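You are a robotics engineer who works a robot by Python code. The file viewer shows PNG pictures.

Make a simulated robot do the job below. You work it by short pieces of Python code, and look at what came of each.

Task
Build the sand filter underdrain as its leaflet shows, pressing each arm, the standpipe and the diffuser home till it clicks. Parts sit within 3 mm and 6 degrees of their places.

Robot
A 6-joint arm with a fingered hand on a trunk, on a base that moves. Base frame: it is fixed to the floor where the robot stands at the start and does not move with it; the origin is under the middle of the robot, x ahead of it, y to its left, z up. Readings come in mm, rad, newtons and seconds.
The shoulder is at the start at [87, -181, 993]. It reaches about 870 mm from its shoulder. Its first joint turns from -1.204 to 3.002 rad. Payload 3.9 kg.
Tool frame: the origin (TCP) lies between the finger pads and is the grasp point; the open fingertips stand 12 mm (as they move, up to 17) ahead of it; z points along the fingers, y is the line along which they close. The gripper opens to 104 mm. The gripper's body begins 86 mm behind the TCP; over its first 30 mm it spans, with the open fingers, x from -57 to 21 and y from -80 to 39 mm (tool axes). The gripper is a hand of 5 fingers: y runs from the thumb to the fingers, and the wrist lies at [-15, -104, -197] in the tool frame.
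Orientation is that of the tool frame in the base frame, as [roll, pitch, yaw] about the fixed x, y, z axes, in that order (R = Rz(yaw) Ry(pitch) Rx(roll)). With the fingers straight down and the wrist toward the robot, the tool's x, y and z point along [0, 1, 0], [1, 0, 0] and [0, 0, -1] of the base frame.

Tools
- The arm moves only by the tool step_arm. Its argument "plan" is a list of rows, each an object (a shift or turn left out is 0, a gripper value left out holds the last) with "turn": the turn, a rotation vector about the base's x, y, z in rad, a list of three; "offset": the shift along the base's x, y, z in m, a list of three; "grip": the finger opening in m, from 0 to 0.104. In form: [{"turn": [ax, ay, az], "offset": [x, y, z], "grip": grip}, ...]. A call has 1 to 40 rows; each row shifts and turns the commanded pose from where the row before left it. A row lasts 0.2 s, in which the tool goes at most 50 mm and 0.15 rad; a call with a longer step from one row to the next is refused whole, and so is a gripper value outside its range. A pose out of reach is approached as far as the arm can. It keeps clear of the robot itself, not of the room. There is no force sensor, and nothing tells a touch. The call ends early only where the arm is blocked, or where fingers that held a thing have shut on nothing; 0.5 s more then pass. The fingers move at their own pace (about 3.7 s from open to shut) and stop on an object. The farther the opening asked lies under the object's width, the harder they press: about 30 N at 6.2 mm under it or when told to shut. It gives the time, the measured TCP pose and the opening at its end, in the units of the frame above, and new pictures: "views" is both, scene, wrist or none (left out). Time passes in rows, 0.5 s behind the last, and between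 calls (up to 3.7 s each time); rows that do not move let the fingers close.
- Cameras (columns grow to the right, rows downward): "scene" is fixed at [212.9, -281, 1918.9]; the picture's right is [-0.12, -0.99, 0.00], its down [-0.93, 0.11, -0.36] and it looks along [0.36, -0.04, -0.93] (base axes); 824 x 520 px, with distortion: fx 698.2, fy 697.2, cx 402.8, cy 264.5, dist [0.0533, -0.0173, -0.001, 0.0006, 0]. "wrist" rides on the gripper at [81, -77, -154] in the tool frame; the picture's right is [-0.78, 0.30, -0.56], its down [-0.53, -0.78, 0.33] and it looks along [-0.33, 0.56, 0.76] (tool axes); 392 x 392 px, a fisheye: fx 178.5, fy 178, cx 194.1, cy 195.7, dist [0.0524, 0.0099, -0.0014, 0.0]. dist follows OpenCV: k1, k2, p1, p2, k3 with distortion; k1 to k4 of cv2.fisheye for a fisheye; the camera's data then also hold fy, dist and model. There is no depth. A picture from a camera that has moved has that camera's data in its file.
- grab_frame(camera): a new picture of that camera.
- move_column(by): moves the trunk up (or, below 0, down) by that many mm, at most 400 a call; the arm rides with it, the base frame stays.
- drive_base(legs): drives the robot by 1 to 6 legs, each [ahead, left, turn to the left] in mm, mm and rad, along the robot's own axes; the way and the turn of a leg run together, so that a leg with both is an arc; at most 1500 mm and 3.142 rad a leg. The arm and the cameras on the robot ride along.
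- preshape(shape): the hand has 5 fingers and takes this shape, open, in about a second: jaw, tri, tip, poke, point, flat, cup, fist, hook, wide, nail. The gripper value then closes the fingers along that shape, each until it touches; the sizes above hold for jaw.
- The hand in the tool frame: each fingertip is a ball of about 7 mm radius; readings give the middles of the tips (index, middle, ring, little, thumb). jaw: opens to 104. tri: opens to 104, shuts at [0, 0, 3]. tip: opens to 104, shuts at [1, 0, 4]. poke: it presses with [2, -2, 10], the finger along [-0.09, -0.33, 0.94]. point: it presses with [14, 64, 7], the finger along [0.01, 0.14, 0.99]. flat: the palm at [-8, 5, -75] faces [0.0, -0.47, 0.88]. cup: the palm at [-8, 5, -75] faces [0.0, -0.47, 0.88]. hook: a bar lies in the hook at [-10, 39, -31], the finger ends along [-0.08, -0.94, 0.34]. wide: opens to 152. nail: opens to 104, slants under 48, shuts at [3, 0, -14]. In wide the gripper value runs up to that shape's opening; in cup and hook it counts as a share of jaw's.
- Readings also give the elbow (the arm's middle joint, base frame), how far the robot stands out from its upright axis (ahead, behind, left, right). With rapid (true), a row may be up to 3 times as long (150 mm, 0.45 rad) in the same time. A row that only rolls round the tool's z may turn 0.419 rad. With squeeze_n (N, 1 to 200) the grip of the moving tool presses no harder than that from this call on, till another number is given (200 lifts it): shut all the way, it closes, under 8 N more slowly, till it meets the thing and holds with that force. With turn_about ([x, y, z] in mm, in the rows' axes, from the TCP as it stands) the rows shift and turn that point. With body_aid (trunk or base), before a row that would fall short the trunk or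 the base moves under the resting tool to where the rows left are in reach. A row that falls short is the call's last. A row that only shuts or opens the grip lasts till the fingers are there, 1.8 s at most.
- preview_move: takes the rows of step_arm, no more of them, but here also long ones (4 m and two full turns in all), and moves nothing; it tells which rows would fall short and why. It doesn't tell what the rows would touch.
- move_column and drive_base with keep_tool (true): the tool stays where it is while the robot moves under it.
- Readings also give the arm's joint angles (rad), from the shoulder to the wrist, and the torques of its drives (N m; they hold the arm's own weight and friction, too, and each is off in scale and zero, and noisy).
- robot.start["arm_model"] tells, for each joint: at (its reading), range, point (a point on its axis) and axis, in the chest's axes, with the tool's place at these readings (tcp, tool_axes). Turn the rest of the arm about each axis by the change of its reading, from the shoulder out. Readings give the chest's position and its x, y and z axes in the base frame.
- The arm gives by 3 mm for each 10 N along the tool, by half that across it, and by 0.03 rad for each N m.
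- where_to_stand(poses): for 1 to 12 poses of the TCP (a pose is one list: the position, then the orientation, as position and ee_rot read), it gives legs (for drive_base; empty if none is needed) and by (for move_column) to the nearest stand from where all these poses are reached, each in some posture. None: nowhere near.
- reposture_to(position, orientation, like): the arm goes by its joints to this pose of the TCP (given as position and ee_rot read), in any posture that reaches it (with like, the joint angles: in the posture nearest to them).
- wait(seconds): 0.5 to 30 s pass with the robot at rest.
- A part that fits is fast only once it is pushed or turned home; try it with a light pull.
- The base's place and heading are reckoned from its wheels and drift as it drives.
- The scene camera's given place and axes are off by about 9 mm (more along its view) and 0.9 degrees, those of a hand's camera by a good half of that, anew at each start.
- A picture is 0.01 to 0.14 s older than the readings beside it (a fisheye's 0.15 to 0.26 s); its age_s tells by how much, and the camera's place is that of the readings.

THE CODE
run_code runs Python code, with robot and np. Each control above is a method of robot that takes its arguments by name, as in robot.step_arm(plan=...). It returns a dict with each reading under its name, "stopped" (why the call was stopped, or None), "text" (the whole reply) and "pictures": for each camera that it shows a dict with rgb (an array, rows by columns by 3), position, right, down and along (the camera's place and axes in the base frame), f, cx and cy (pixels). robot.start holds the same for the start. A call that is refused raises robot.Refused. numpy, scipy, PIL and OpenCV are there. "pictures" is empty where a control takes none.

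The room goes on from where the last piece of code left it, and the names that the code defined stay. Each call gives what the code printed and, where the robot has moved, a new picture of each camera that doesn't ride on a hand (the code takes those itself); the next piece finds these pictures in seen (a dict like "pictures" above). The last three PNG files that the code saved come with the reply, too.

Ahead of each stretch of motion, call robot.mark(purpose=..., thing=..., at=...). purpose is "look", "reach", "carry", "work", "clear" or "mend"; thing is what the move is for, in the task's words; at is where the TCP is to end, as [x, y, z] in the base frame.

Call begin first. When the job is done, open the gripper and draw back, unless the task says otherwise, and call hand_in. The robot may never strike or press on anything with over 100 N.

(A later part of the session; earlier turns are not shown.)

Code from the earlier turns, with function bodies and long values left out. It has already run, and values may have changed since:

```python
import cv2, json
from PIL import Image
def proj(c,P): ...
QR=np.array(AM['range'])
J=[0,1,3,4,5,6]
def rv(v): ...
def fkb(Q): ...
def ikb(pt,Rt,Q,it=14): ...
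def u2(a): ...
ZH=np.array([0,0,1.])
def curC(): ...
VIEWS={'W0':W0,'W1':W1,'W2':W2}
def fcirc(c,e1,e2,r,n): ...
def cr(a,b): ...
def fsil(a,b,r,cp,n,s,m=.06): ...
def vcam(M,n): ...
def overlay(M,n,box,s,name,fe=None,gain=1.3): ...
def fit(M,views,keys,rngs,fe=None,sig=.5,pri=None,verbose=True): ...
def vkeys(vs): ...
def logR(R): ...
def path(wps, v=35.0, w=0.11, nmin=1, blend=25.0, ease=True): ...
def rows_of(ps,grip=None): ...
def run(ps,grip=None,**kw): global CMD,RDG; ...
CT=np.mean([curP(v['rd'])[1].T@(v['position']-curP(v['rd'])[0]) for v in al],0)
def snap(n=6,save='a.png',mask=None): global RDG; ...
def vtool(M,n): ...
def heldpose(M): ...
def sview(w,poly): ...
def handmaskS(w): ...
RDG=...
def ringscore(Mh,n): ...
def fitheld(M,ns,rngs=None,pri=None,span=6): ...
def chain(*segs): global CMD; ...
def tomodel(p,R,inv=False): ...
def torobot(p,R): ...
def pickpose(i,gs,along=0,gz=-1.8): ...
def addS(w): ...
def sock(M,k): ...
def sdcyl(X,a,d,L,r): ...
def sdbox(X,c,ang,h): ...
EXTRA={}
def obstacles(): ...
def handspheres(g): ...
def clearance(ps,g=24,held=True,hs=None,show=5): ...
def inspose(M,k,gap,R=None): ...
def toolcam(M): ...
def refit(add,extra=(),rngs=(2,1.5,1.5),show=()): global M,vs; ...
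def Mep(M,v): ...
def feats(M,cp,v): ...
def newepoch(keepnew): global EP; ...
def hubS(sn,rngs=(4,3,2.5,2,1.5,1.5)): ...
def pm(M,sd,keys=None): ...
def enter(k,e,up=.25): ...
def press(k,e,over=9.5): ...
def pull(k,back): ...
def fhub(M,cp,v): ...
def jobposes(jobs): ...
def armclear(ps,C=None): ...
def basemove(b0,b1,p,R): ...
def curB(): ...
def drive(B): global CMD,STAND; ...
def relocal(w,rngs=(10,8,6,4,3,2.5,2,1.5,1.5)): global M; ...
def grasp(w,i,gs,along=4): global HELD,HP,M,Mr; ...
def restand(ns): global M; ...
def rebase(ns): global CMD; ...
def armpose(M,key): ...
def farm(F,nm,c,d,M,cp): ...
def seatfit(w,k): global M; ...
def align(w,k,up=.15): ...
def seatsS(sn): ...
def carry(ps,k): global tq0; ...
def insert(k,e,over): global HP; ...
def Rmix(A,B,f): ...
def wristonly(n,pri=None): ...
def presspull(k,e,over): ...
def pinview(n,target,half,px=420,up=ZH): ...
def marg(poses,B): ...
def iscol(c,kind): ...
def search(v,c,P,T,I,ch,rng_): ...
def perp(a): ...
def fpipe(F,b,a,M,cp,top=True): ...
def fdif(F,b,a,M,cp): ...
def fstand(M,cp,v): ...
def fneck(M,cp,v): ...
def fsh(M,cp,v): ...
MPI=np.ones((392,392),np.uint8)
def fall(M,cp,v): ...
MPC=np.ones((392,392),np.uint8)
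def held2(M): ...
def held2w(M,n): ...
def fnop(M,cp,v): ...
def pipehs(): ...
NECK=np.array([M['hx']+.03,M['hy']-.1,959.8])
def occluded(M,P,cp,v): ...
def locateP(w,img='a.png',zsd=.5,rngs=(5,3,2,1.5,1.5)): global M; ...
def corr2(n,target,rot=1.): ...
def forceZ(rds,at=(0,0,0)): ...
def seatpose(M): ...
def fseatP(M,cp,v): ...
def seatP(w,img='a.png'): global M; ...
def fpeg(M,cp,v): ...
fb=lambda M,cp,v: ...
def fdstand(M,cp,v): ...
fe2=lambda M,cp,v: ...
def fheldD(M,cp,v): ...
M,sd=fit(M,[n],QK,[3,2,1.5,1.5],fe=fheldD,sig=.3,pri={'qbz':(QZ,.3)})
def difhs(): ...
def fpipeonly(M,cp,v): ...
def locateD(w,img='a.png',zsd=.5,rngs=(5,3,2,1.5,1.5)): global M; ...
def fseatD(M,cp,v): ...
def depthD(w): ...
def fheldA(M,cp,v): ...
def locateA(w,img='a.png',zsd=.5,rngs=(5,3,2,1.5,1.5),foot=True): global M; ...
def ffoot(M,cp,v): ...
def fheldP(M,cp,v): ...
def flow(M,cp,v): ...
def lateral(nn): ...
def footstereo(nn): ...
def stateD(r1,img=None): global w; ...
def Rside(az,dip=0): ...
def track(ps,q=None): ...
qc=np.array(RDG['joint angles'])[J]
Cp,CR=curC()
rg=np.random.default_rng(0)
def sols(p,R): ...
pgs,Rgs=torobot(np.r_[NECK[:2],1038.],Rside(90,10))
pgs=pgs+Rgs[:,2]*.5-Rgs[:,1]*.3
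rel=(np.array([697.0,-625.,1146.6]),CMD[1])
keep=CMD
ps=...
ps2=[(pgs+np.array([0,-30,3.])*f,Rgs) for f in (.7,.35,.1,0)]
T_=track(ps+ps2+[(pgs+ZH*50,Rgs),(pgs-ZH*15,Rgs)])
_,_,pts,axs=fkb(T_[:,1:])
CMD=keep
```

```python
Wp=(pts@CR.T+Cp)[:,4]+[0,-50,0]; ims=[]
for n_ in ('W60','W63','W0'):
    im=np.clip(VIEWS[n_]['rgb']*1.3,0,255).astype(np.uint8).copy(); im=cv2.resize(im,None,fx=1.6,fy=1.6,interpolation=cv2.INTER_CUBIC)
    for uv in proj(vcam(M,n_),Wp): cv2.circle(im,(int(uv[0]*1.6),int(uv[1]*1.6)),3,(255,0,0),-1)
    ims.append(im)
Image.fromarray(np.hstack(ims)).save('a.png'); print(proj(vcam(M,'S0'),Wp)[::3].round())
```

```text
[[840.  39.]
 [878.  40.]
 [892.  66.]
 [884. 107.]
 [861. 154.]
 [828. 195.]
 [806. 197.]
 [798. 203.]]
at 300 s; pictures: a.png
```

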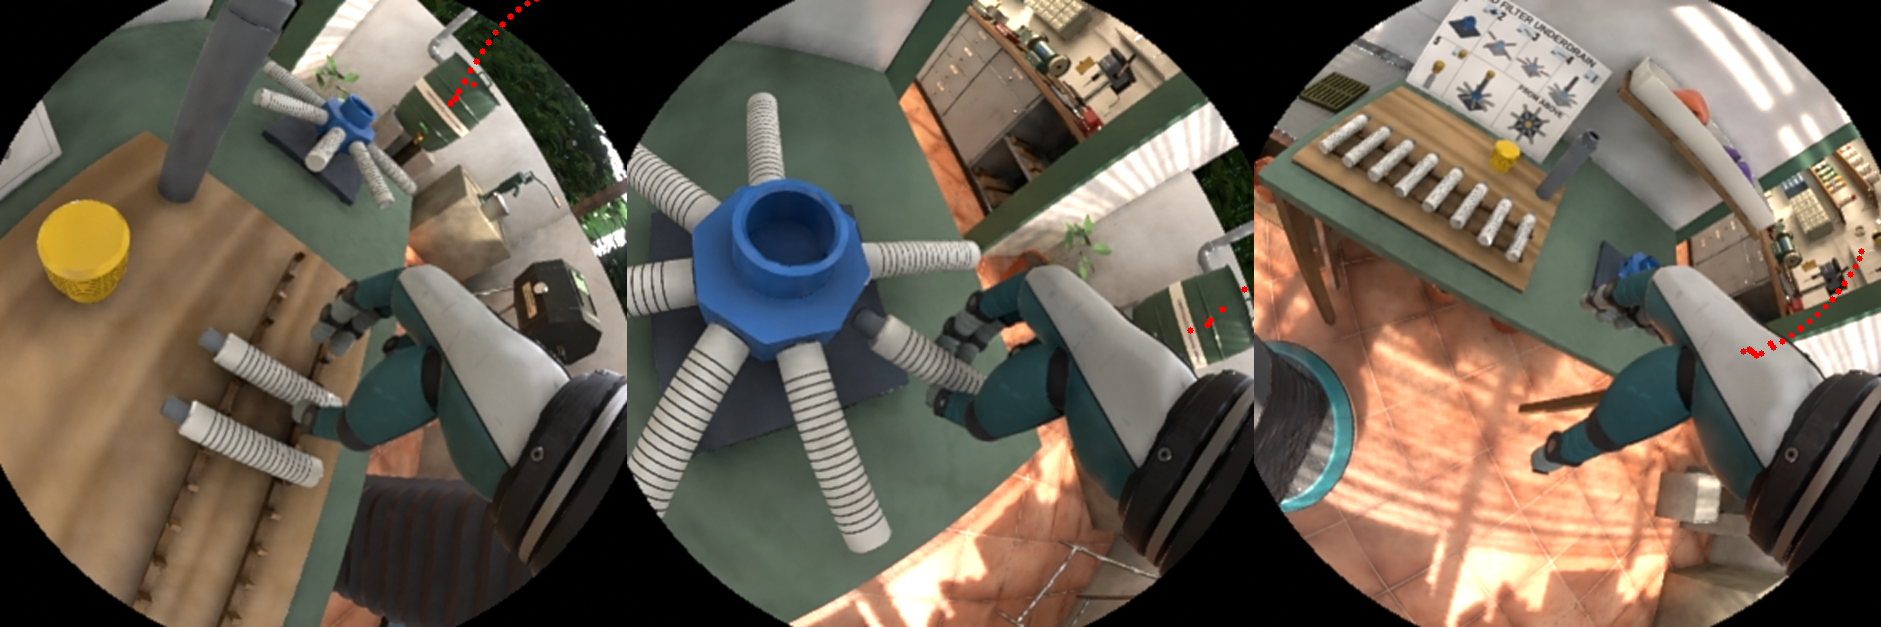

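```python
robot.mark(purpose='mend',thing='standpipe',at=pgs.round().tolist())
pq=CMD[0].copy()
run([(pq+(rel[0]-pq)*.6,rel[1]),rel,rel,rel],grip=[None,None,None,80])
run(ps,grip=[None]*9+[60]+[None]*(len(ps)-10))
w=snap(mask=MPI,save=None); n=w['name']; w['capped']=w['S']['capped']=True; print(RDG['fingertips'])
ACYL=[(np.r_[NECK[:2],937.],ZH,191,M['PR']+3),(np.r_[NECK[:2],1105.],ZH,58,31)]
w['cyl']=ACYL; pv_={f'{n}_{i}':(0,1.2 if i<3 else .003) for i in range(6)}
M,sd=fit(M,[n],vkeys([n]),[6,4,3,2,1.5],fe=fnop,pri=pv_); pm(M,sd); w['cyl']=[]
M.update(ox=-.1,oy=0.,oz=-20.7,oa=0.,ob=0.)
sn=addS(w); M2,sd=fit(M,[sn],['ox','oy'],[3,2,1.5,1.5],fe=fseatD,sig=.3); pm(M2,sd)
pv,Rv=torobot(*vtool(M,n)); print('tracking',pv-w['cmd'][0],logR(Rv@Rgs.T))
overlay(M,n,(0,0,392,392),3,'b.png',fe=lambda M,cp,v:{**fnop(M,cp,v),**fseatP(M,cp,v),**fseatD(M,cp,v)})
```

```text
t=301.8 stop=None p=[ 696.5 -623.5 1146.4] dp=[-0.5  1.5 -0.2] dr=[-2.  1. -3.] g=81.1 q=[0.456, 1.122, 0.0, 1.642, 1.335, -1.433, -0.269] tq=[11.16, 12.45, -0.01, 3.55, -0.44, 0.75, 0.02] chest=[61.8, -308.9, 1341.3]
t=305.8 stop=None p=[ 698.2 -655.8 1040.6] dp=[ 2.2 -0.8 -0.3] dr=[ 1.  1. -0.] g=59.8 q=[0.531, 0.97, 0.0, 0.527, 2.264, -1.382, -0.253] tq=[10.85, 14.59, 0.24, 4.88, 0.95, -0.1, -0.04] chest=[61.8, -309.3, 1341.3]
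view W115 [ 698.  -656.7 1040.5] dp [ 2.  -1.7 -0.4] dr [ 1.  1. -1.] g 59.8 tq [10.9, 14.26, 0.0, 4.51, 1.02, -0.06, -0.07]
[[8.9, 36.9, 4.4], [-9.7, 36.9, 3.2], [-25.6, -7.8, -55.1], [-35.9, -8.0, -62.5], [0.2, -36.9, 3.3]]
{'W115': (580, 0.12)}
W115_0=-1.06(0.21)  W115_1=5.97(0.12)  W115_2=3.13(0.26)  W115_3=-0.0025(0.00082)  W115_4=0.0020(0.0016)  W115_5=-0.0002(0.00051)
{'SW115': (35, 0.21)}
ox=0.99(0.13)  oy=-0.81(0.1)
tracking [0.939 4.283 2.761] [-0.002  0.003 -0.001]
at 306 s; pictures: scene, b.png
```

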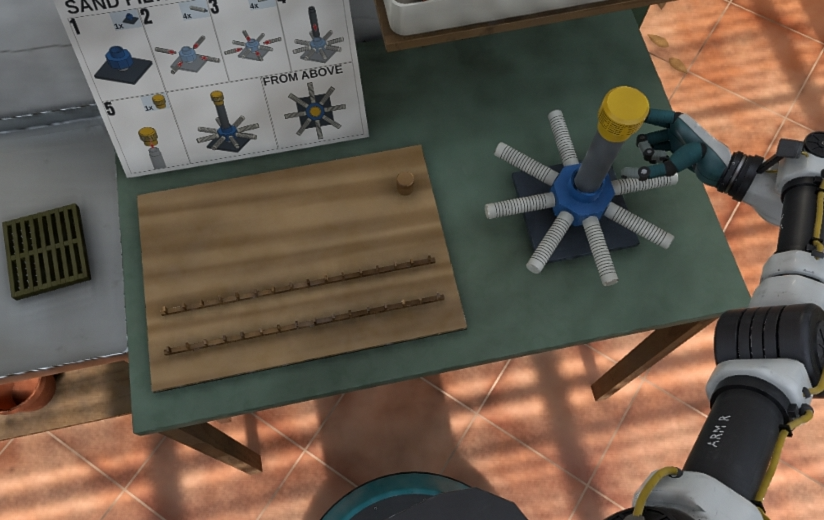

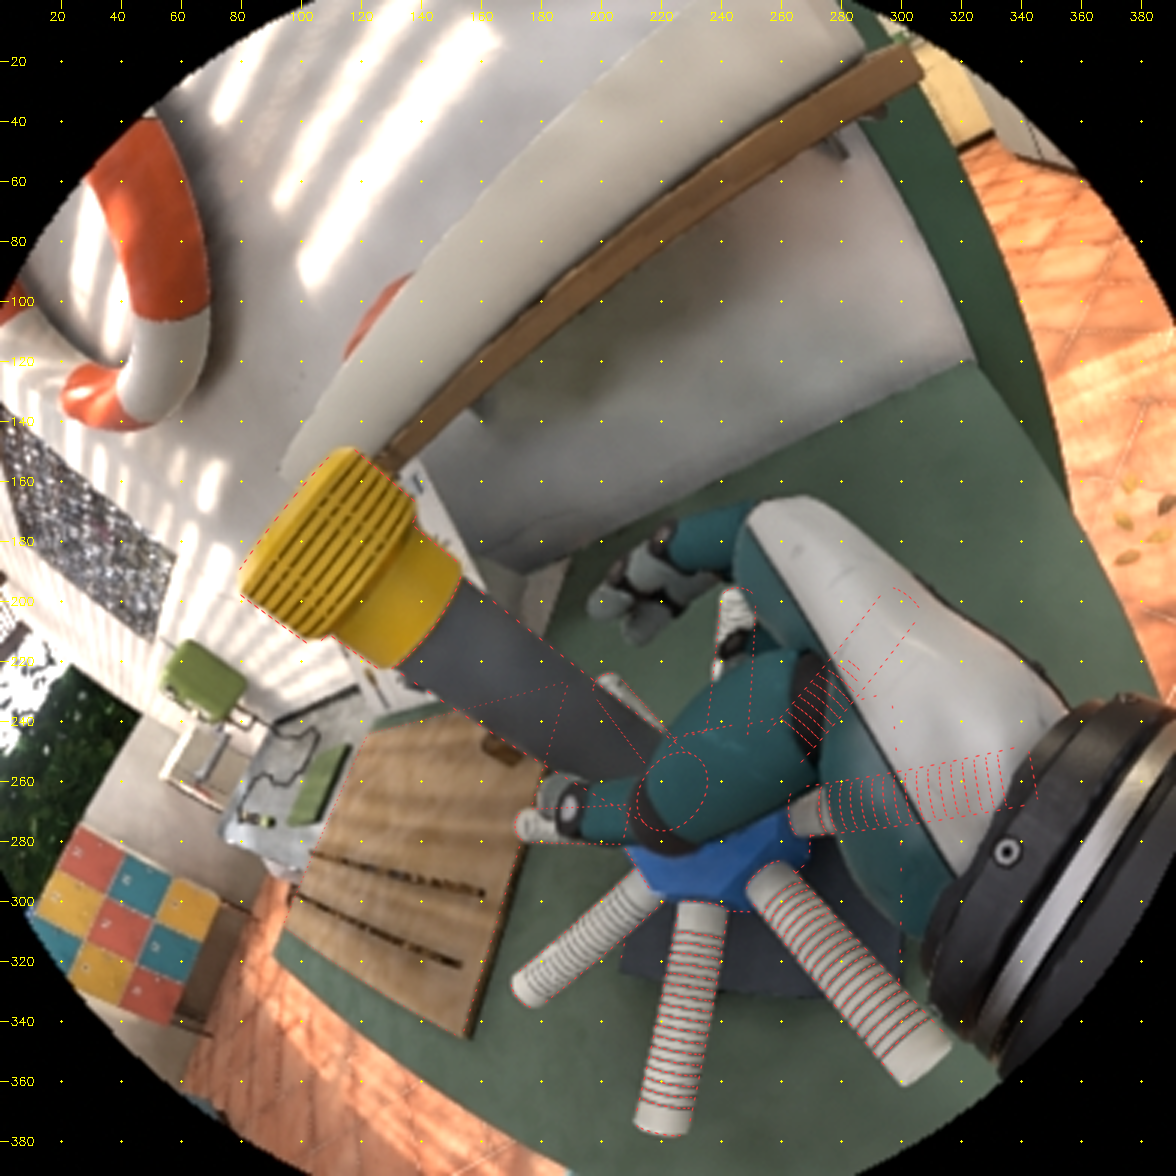

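```python
def Apose(M):
    b=np.array([NECK[0]+M['ax'],NECK[1]+M['ay'],M['af']]); c=np.array([NECK[0]+M['cx'],NECK[1]+M['cy'],M['af']+169.6]); a=c-b; return b,a/np.linalg.norm(a)
def fA(M,cp,v):
    b,a=Apose(M); F={}; z0=max(0,966-b[2])
    for q in (1,-1):
        F[f'P{q}']=('col:gray',fsil(b+a*50,b+a*160,M['PR'],cp,12,q,m=.02))
        if v['name'][0]=='S': F[f'Pl{q}']=('R',fsil(b+a*z0,b+a*(z0+14),19.85,cp,10,q,m=.02))
    if b[2]>961 and v['name'][0]=='S':
        P,T,I,V=fcirc(b,*perp(a),19.85,64); vv=cp-P; vv-=np.outer(vv@a,a); F['Pb']=('R',(P,T,I+a,-(I*vv).sum(1)>0))
    return fdif(F,b+a*169.6,a,M,cp)
AK=['ax','ay','af','cx','cy']
def locateS(w,af,img='a.png',rngs=(4,3,2,1.5,1.5)):
    global M,LASTV
    n=w['name']; w['capped']=w['S']['capped']=True; M['af']=af; b,a=Apose(M); w['cyl']=[(b,a,191,M['PR']+4),(b+a*167,a,60,32)]
    for i in range(6): M[f'{n}_{i}']=M[f'W115_{i}']
    M,sd=fit(M,[n],vkeys([n]),[4,3,2,1.5,1.5],fe=fnop,pri={f'{n}_{i}':(None,2 if i<3 else .003) for i in range(6)}); pm(M,sd); w['cyl']=[]
    sn=sview(w,[(0,0),(1,1),(0,1)]); VIEWS[sn]['mask']=handmaskS(w); sl=.7 if af<958 else 4
    M,sd=fit(M,[n,sn],AK,list(rngs),fe=fA,sig=.3,pri={'ax':(0,sl),'ay':(0,sl)}); pm(M,sd); w['A']={g:M[g] for g in AK}
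    b,a=Apose(M); p,R=vtool(M,n); c=b+a*((p-b)@a); print('pipe axis in tool frame',(R.T@(c-p)).round(2),'foot below TCP',round((p-b)@a,2),'TCP z',round(p[2],2))
    if img:
        ims=[]
        for nn in (n,sn):
            u,v_=proj(vcam(M,nn),b+a*125).astype(int); overlay(M,nn,(u-85,v_-85,u+85,v_+85),5,'t.bmp',fe=fA,gain=1.5); ims.append(np.array(Image.open('t.bmp')))
        Image.fromarray(np.hstack(ims)).save(img)
    return R.T@(c-p)
M.update(ax=0.,ay=0.,cx=0.,cy=0.)
ct=locateS(w,937.4,img=None)
pn=CMD[0]+Rgs@(ct+[0,0,2.5]); pn[2]=CMD[0][2]-3; print(pn-CMD[0]); pq=CMD[0].copy()
run([(pq+(pn-pq)*f,Rgs) for f in (.25,.6,.88,1)])
w=snap(mask=MPI,save=None); ct=locateS(w,M['af'])
```

```text
{'W115': (580, 0.11)}
W115_0=-1.12(0.21)  W115_1=6.00(0.12)  W115_2=3.24(0.27)  W115_3=-0.0028(0.00083)  W115_4=0.0016(0.0016)  W115_5=-0.0002(0.00051)
{'W115': (77, 0.18), 'SW115': (84, 0.26)}
ax=-0.18(0.18)  ay=0.18(0.16)  af=937.75(0.057)  cx=0.24(0.051)  cy=-0.15(0.066)
pipe axis in tool frame [ 4.47 -0.78 24.76] foot below TCP 106.09 TCP z 1043.79
[-0.501 27.627 -3.   ]
t=307.4 stop=None p=[ 693.8 -627.5 1037.4] dp=[-1.7 -0.1 -0.5] dr=[ 1.  1. -0.] g=59.8 q=[0.311, 0.997, 0.0, 0.819, 2.407, -1.199, -0.194] tq=[9.63, 15.26, 0.03, 4.11, 0.99, 0.06, -0.01] chest=[61.7, -309.3, 1341.3]
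view W116 [ 693.9 -627.9 1037.5] dp [-1.6 -0.5 -0.4] dr [ 1.  1. -0.] g 59.8 tq [10.05, 15.08, 0.17, 4.24, 0.92, -0.04, -0.06]
{'W116': (424, 0.14)}
W116_0=-0.48(0.21)  W116_1=6.07(0.14)  W116_2=4.08(0.25)  W116_3=-0.0034(0.00082)  W116_4=0.0010(0.0016)  W116_5=-0.0007(0.00058)
{'W116': (68, 0.23), 'SW116': (55, 0.3)}
ax=0.32(0.22)  ay=0.11(0.19)  af=938.01(0.053)  cx=0.15(0.059)  cy=-0.12(0.072)
pipe axis in tool frame [-0.65  3.11 -3.63] foot below TCP 103.59 TCP z 1041.6
at 308 s; pictures: scene, a.png
```

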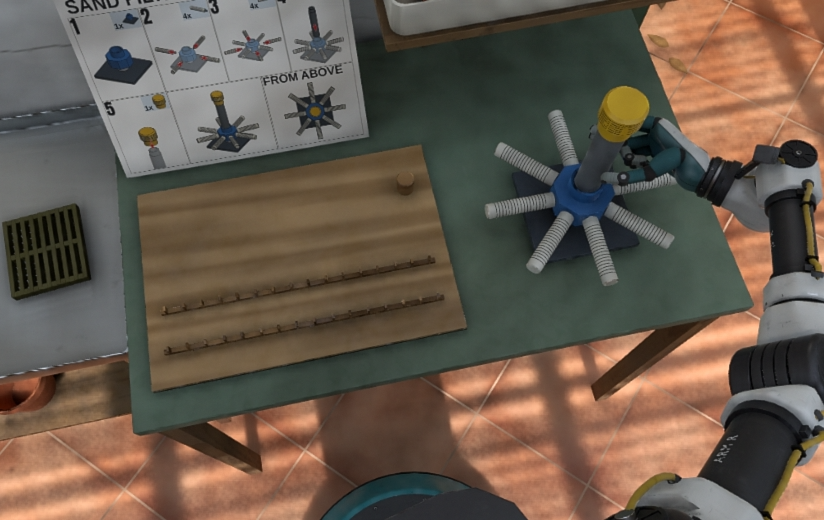

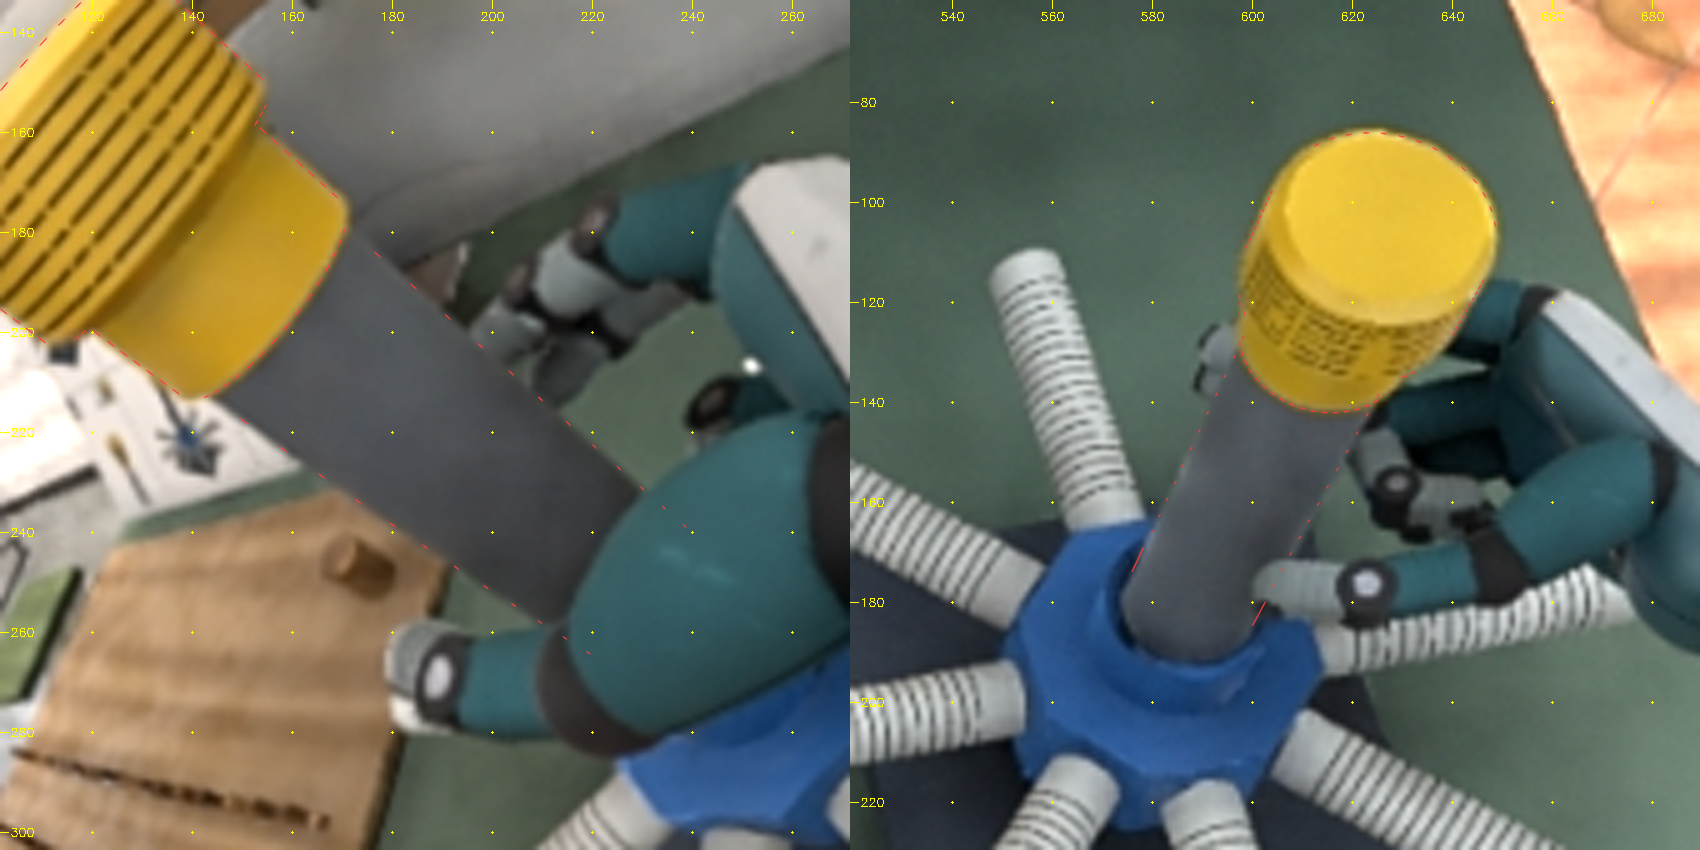

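```python
n=w['name']
def ftips(M,cp,v):
    p,R=vtool(M,n); F={}
    for i in (0,1,4):
        c=p+R@np.array(w['rd']['fingertips'][i]); d_=(cp-c)/np.linalg.norm(cp-c); F[f't{i}']=('k',fcirc(c,*perp(d_),7,16))
    return F
NOOCC=True; ims=[]
for nn in (n,'S'+n):
    u,v_=proj(vcam(M,nn),vtool(M,n)[0]).astype(int); overlay(M,nn,(u-50,v_-50,u+50,v_+50),8,'t.bmp',fe=ftips,gain=1.6); ims.append(np.array(Image.open('t.bmp')))
NOOCC=False; Image.fromarray(np.hstack(ims)).save('a.png')
```

```text
at 308 s; pictures: a.png
```

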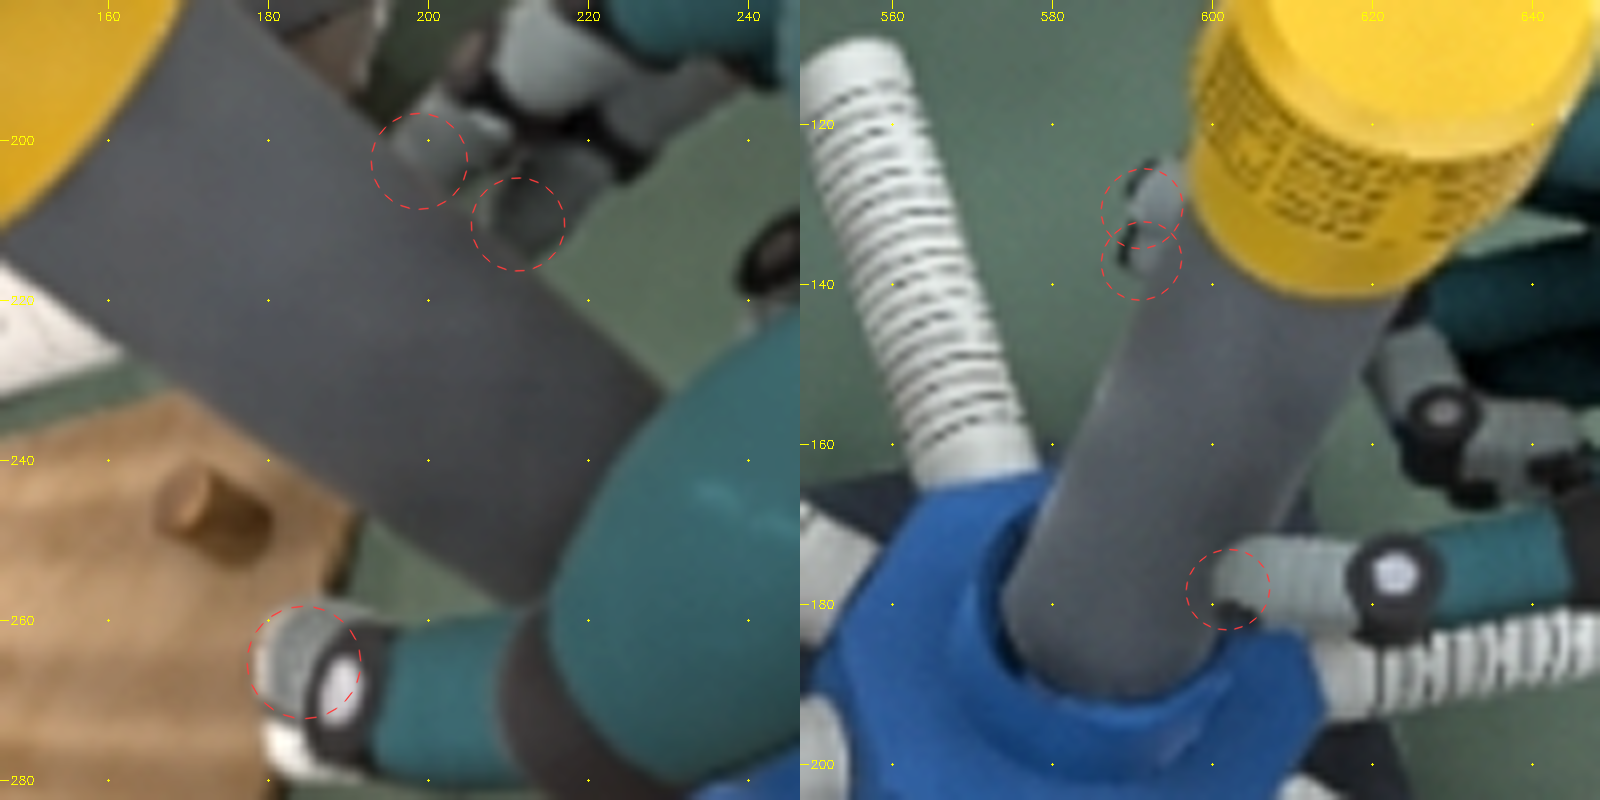

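```python
tq0=np.mean([w['rd']['joint torques']],0); pq=CMD[0]+Rgs@np.array([0,2.8,-.8])
run([(pq,Rgs)]*2,grip=[51,0],squeeze_n=24)
r1=RDG; w=snap(mask=MPC,save=None); ct=locateS(w,M['af']); print(RDG['fingertips']); F=forceZ([r1,RDG])
```

```text
t=309.7 stop=None p=[ 697.7 -628.5 1038.4] dp=[-0.6 -0.3  0.3] dr=[ 1.  1. -0.] g=30.5 q=[0.342, 0.986, 0.0, 0.789, 2.382, -1.216, -0.194] tq=[9.9, 14.31, 0.09, 4.11, 0.81, -0.06, -0.07] chest=[61.6, -309.2, 1341.3]
view W117 [ 697.5 -628.7 1038.5] dp [-0.8 -0.5  0.4] dr [ 0. -0.  1.] g 30.0 tq [9.31, 14.24, -0.08, 3.97, 0.75, -0.1, -0.01]
{'W117': (460, 0.14)}
W117_0=-0.54(0.2)  W117_1=6.23(0.13)  W117_2=3.22(0.25)  W117_3=-0.0027(0.00081)  W117_4=0.0014(0.0016)  W117_5=-0.0011(0.00055)
{'W117': (66, 0.26), 'SW117': (63, 0.44)}
ax=-0.19(0.23)  ay=-0.10(0.19)  af=937.85(0.056)  cx=-0.54(0.061)  cy=-3.11(0.077)
pipe axis in tool frame [-0.98 -0.99 -4.94] foot below TCP 103.75 TCP z 1041.68
[[8.7, 21.6, 4.2], [-9.1, 23.2, 4.1], [-24.4, -5.7, -63.5], [-36.3, -7.2, -69.6], [-0.5, -24.8, 2.5]]
force on hand [-0.1 -0.6  0.9] sd [0.5 0.5 0.3] res [-0.3 -0.7 -0.7 -0.1 -0.1  1.6]
at 310 s; pictures: scene, a.png
```

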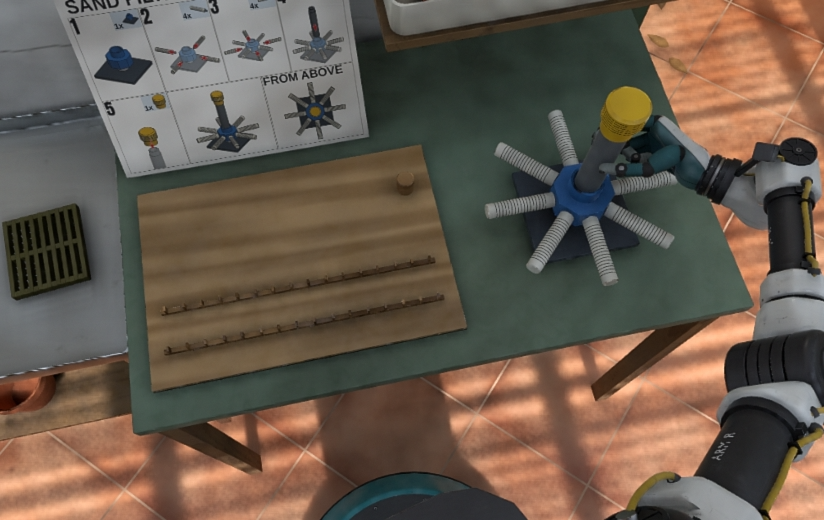

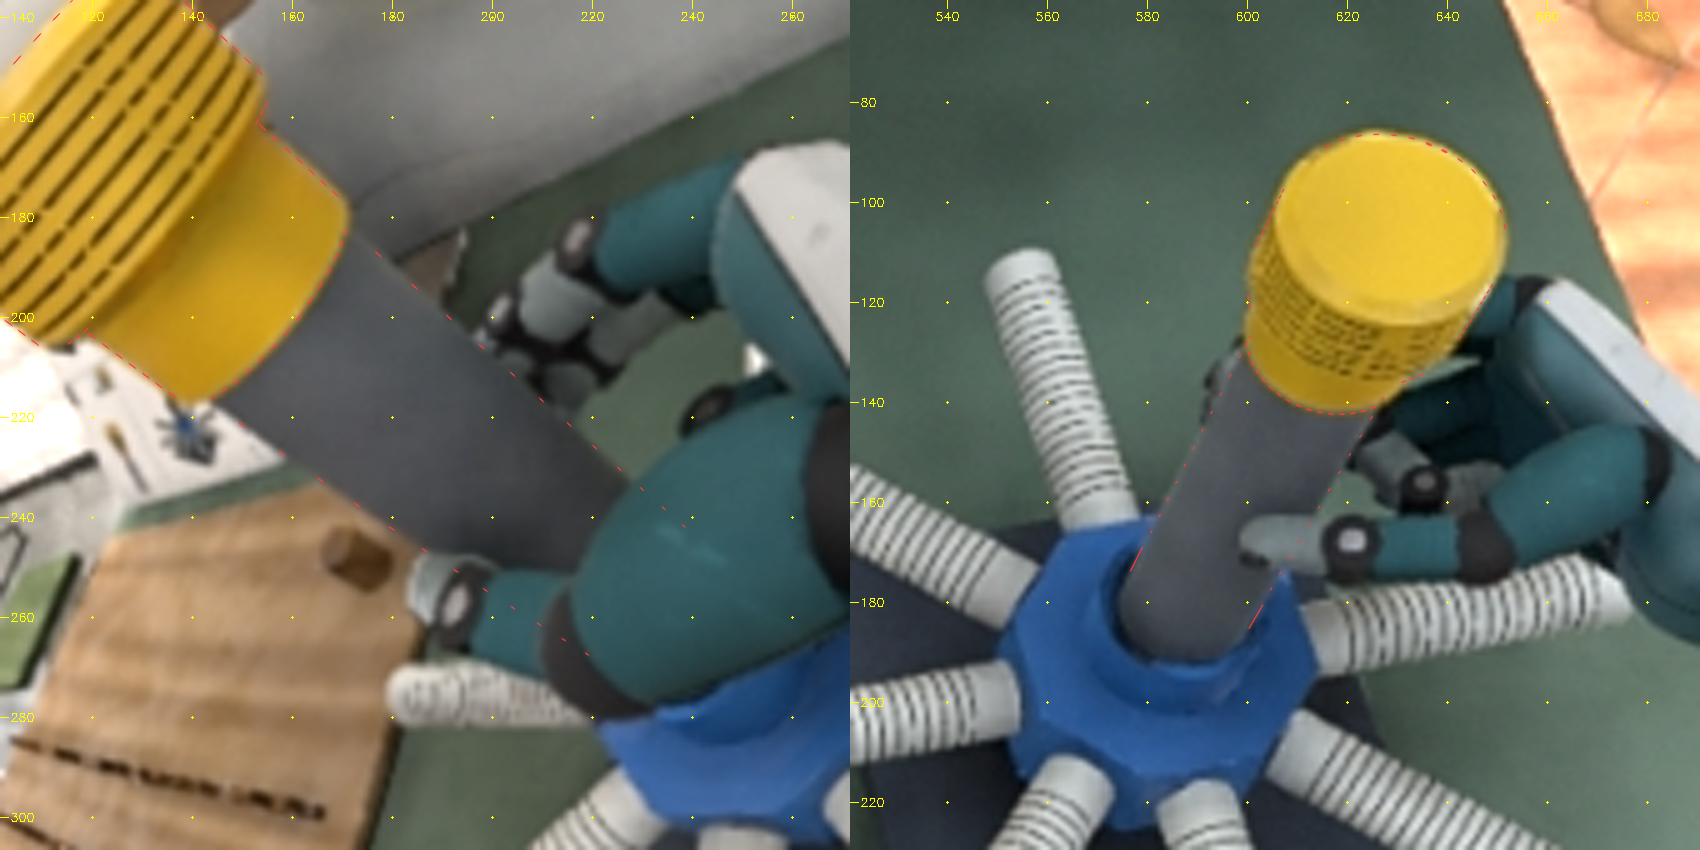

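```python
def corrS(n,target,rot=1.):
    b,a=Apose(M); p,R=vtool(M,n); Q=rv(cr(a,ZH)*rot); pn=np.array(target)+Q@(p-b); cp,cR=VIEWS[n]['cmd']; return cp+pn-p,Q@cR
pq,Rq=CMD[0].copy(),CMD[1].copy(); pn,Rn=corrS(w['name'],np.r_[NECK[:2],M['af']]); print(pn-pq)
ps=[(pq+(pn-pq)*min(1,3*f)+ZH*60*f,Rmix(Rq,Rn,min(1,3*f))) for f in (.06,.2,.38,.62,.87,1)]
print(track(ps)[:,0].round(2)); t=robot.preview_move(plan=rows_of(ps)); assert 'every row' in t['text']
robot.mark(purpose='mend',thing='standpipe',at=ps[-1][0].round().tolist())
r1=run(ps); w=snap(mask=MPC,save=None); tq0=np.mean([r1['joint torques'],RDG['joint torques']],0); M.update(ax=0.,ay=0.,cx=0.,cy=0.); ct=locateS(w,M['af']+60,rngs=(6,4,3,2,1.5,1.5)); print(RDG['fingertips'])
```

```text
[ 0.401  1.945 -0.075]
[0.51 0.49 0.47 0.44 0.41 0.39]
t=311.7 stop=None p=[ 697.3 -625.5 1096.8] dp=[-1.4  0.8 -1.2] dr=[-0.  3. -1.] g=29.9 q=[0.194, 1.138, 0.0, 1.044, 2.512, -1.066, -0.077] tq=[9.15, 16.24, 0.06, 3.83, 1.2, 0.15, 0.05] chest=[61.2, -309.6, 1340.8]
view W118 [ 697.8 -625.5 1096.9] dp [-0.9  0.8 -1.1] dr [ 1.  3. -1.] g 29.9 tq [9.19, 17.01, 0.0, 3.92, 1.23, 0.24, 0.04]
{'W118': (288, 0.23)}
W118_0=-0.36(0.36)  W118_1=5.58(0.22)  W118_2=2.02(0.53)  W118_3=-0.0024(0.0011)  W118_4=0.0018(0.0019)  W118_5=0.0007(0.00069)
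{'W118': (67, 0.33), 'SW118': (92, 0.35)}
ax=0.86(0.12)  ay=2.61(0.11)  af=994.71(0.053)  cx=0.42(0.057)  cy=-1.15(0.069)
pipe axis in tool frame [-1.15 -0.47 -5.23] foot below TCP 104.12 TCP z 1098.93
[[8.7, 21.6, 4.2], [-10.2, 22.2, 4.5], [-24.4, -3.9, -66.8], [-37.4, -5.7, -69.9], [-0.5, -24.8, 2.5]]
at 312 s; pictures: scene, a.png
```

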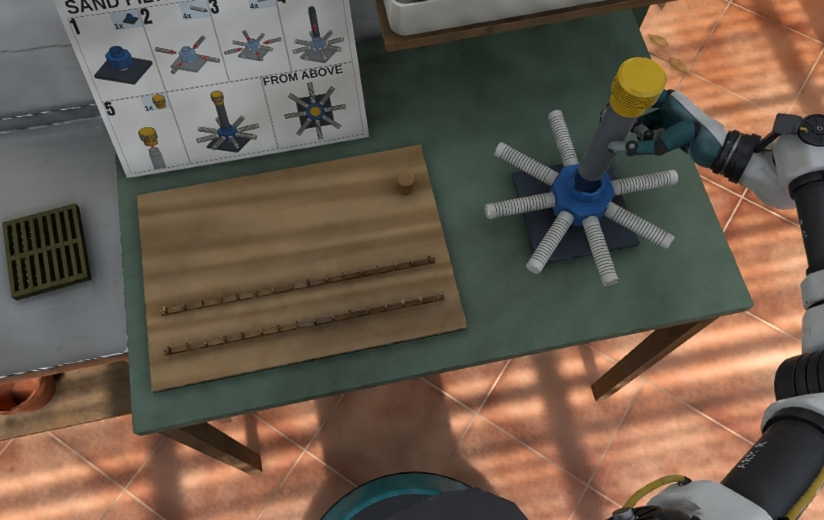

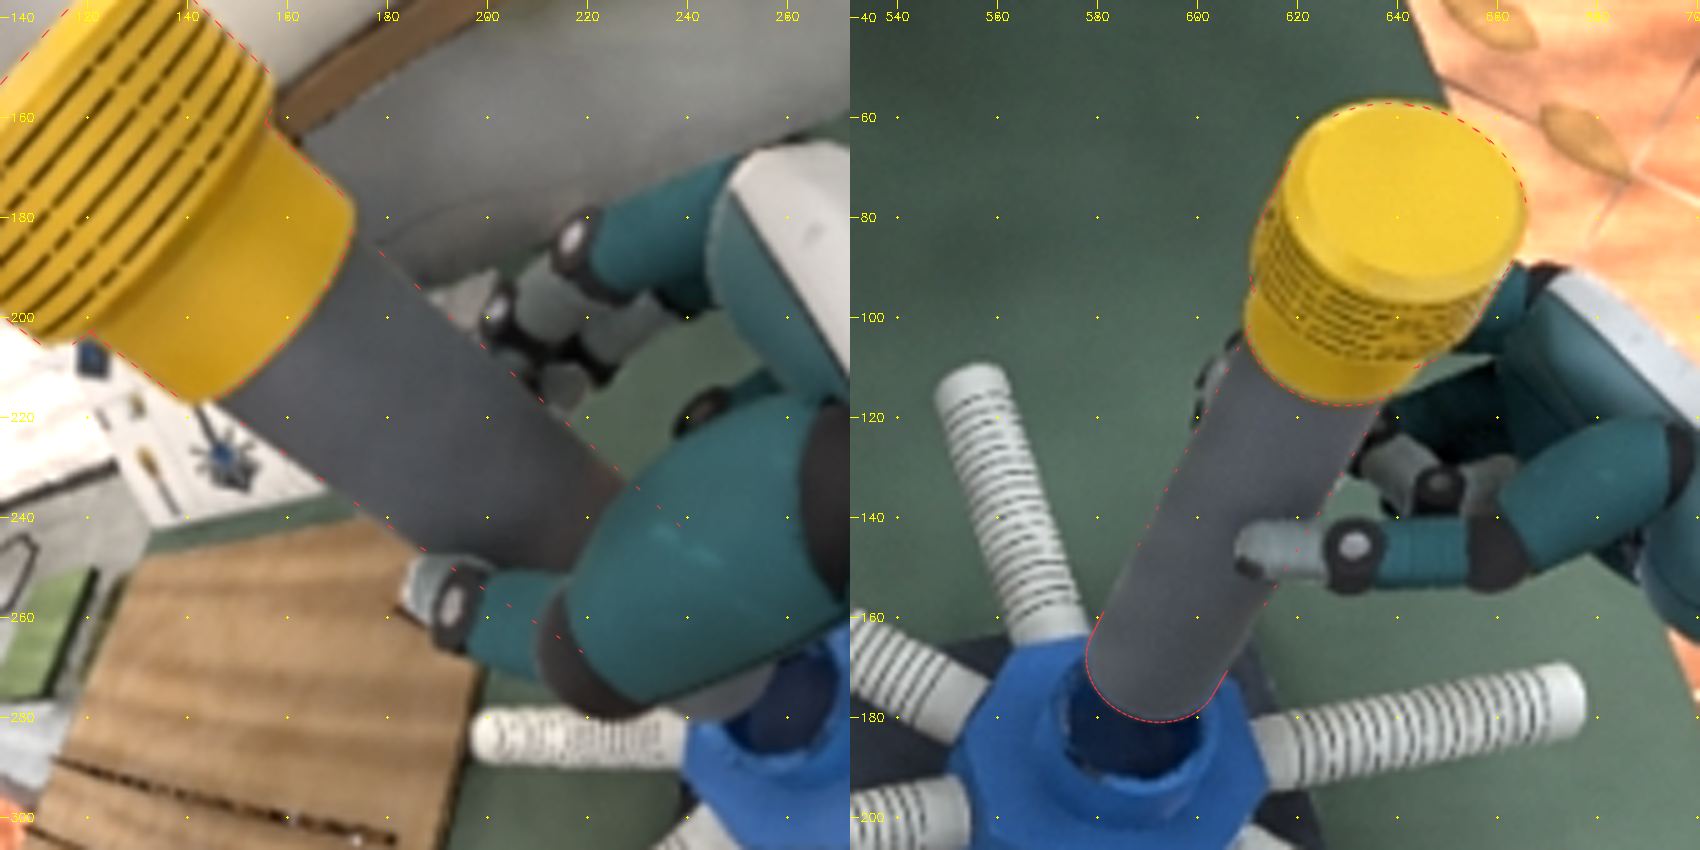

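```python
pq,Rq=CMD[0].copy(),CMD[1].copy(); pn,Rn=corrS(w['name'],np.r_[NECK[:2],M['af']]); D=M['af']-NECK[2]-2.5; print(pn-pq,D)
robot.mark(purpose='mend',thing='standpipe',at=(pn-ZH*58).round().tolist())
r1=run([(pq+(pn-pq)*min(1,2*f)-ZH*D*f,Rmix(Rq,Rn,min(1,2*f))) for f in (.15,.45,.75,.92,1)]); w=snap(mask=MPC,save=None); tq0=np.mean([r1['joint torques'],RDG['joint torques']],0)
M.update(ax=0.,ay=0.,cx=0.,cy=0.); ct=locateS(w,NECK[2]+4,rngs=(3,2,1.5,1.5))
```

```text
[-0.588 -0.297 -0.094] 32.412387450709616
t=313.5 stop=None p=[ 698.1 -626.9 1064.2] dp=[-0.  -0.3 -1.3] dr=[1. 3. 0.] g=29.9 q=[0.243, 1.07, 0.0, 0.962, 2.431, -1.114, -0.12] tq=[10.04, 16.12, 0.46, 4.55, 1.16, 0.19, 0.02] chest=[61.6, -309.5, 1340.8]
view W119 [ 697.9 -627.5 1064.4] dp [-0.2 -1.  -1.1] dr [1. 2. 1.] g 29.9 tq [9.67, 16.57, -0.01, 4.31, 1.18, 0.07, 0.03]
{'W119': (451, 0.14)}
W119_0=-0.72(0.27)  W119_1=6.60(0.15)  W119_2=3.67(0.36)  W119_3=-0.0010(0.00084)  W119_4=0.0008(0.0018)  W119_5=-0.0005(0.00058)
{'W119': (71, 0.33), 'SW119': (89, 0.23)}
ax=0.46(0.12)  ay=-0.67(0.1)  af=963.90(0.051)  cx=0.20(0.057)  cy=-0.90(0.071)
pipe axis in tool frame [-1.16 -0.5  -5.27] foot below TCP 104.14 TCP z 1068.05
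at 314 s; pictures: scene, a.png
```

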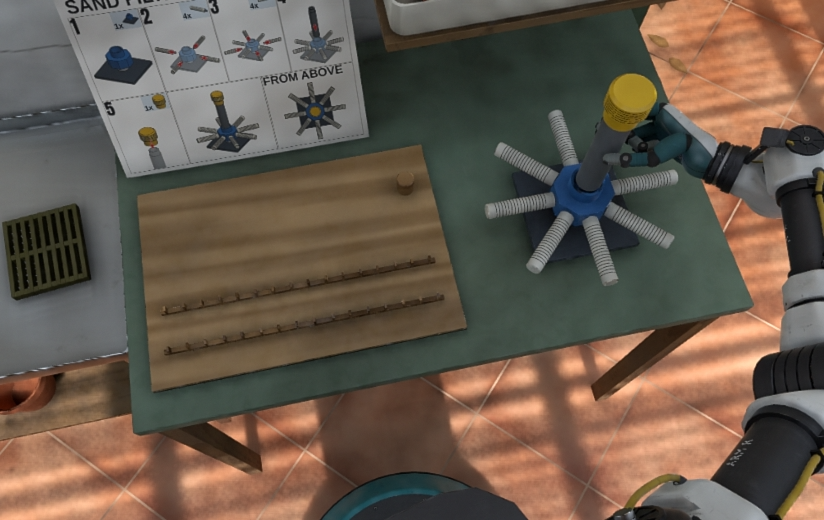

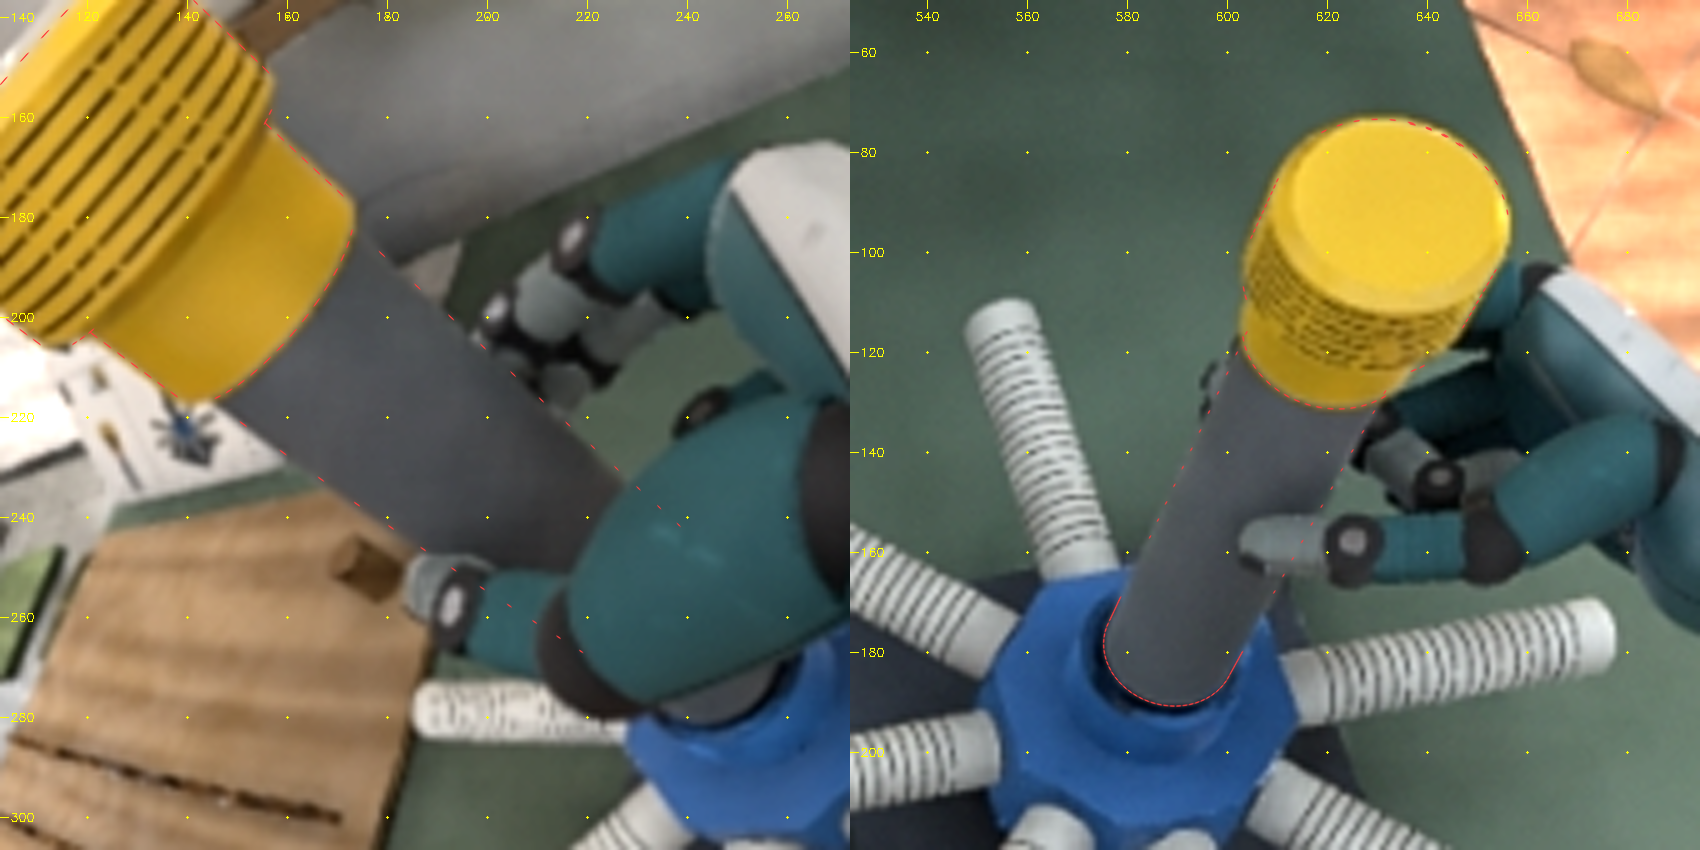

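```python
pq=CMD[0]+np.array([-.3,.65,0])
r1=run([(pq-ZH*x,CMD[1]) for x in (1.2,3.5,6,9)]); w=snap(mask=MPC,save=None); ct=locateS(w,M['af']-9,rngs=(3,2,1.5,1.5),img=None); F=forceZ([r1,RDG])
if F[2]<2.2 and M['af']<957.5:
    tq0=np.mean([r1['joint torques'],RDG['joint torques'],VIEWS['W117']['rd']['joint torques']],0)
    pq=CMD[0]-np.array([M['cx'],M['cy'],0])*.4; D=M['af']-937.8; over=9.; ZN=pq[2]-D
    r1=run([(pq-ZH*x,CMD[1]) for x in (3,9,D-2,D+1.5,D+4.5,D+7,D+over)]); w=snap(mask=MPC,save=None); ct=locateS(w,937.8,rngs=(3,2,1.5,1.5)); F=forceZ([r1,RDG])
```

```text
t=315.1 stop=None p=[ 698.8 -625.9 1055.1] dp=[ 1.   0.  -1.4] dr=[ 3.  3. -0.] g=29.9 q=[0.264, 1.045, 0.0, 0.929, 2.409, -1.133, -0.138] tq=[10.01, 15.96, 0.19, 4.32, 1.24, 0.17, -0.02] chest=[61.7, -309.5, 1340.8]
view W120 [ 698.2 -626.2 1055.5] dp [ 0.4 -0.2 -1. ] dr [2. 3. 2.] g 29.9 tq [10.29, 16.42, 0.15, 4.3, 1.2, 0.06, 0.04]
{'W120': (457, 0.14)}
W120_0=-0.99(0.25)  W120_1=5.73(0.14)  W120_2=3.19(0.34)  W120_3=-0.0018(0.00081)  W120_4=-0.0004(0.0017)  W120_5=-0.0010(0.00058)
{'W120': (68, 0.22), 'SW120': (63, 0.29)}
ax=-0.18(0.22)  ay=0.44(0.17)  af=954.49(0.05)  cx=0.19(0.062)  cy=-0.21(0.074)
pipe axis in tool frame [-1.1  -0.79 -4.94] foot below TCP 104.2 TCP z 1058.7
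force on hand [-0.1 -0.2 -0.1] sd [0.5 0.6 0.4] res [ 0.5 -0.3 -0.8  0.3 -0.1 -0.6]
t=317.4 stop=None p=[ 698.4 -626.2 1036.5] dp=[ 0.7 -0.4  5.7] dr=[ 4. -8.  1.] g=29.9 q=[0.33, 0.99, 0.0, 0.819, 2.361, -1.192, -0.195] tq=[4.2, 12.21, 0.05, 2.45, -1.18, -0.36, -0.45] chest=[60.3, -308.5, 1341.1]
view W121 [ 697.9 -626.4 1036.6] dp [ 0.1 -0.6  5.8] dr [ 5. -8.  1.] g 29.9 tq [4.45, 11.9, 0.07, 2.36, -1.22, -0.27, -0.36]
{'W121': (483, 0.13)}
W121_0=-0.99(0.2)  W121_1=6.07(0.12)  W121_2=2.75(0.25)  W121_3=-0.0013(0.00078)  W121_4=0.0004(0.0016)  W121_5=-0.0006(0.00054)
{'W121': (67, 0.26), 'SW121': (59, 0.24)}
ax=0.10(0.25)  ay=0.20(0.2)  af=936.79(0.054)  cx=0.04(0.063)  cy=0.08(0.075)
pipe axis in tool frame [-1.06 -0.45 -4.93] foot below TCP 102.52 TCP z 1039.32
force on hand [ 2.3 -1.1 10.7] sd [0.5 0.5 0.3] res [ 0.1  0.9  1.3 -0.2  0.1 -1.2]
at 318 s; pictures: scene, a.png
```

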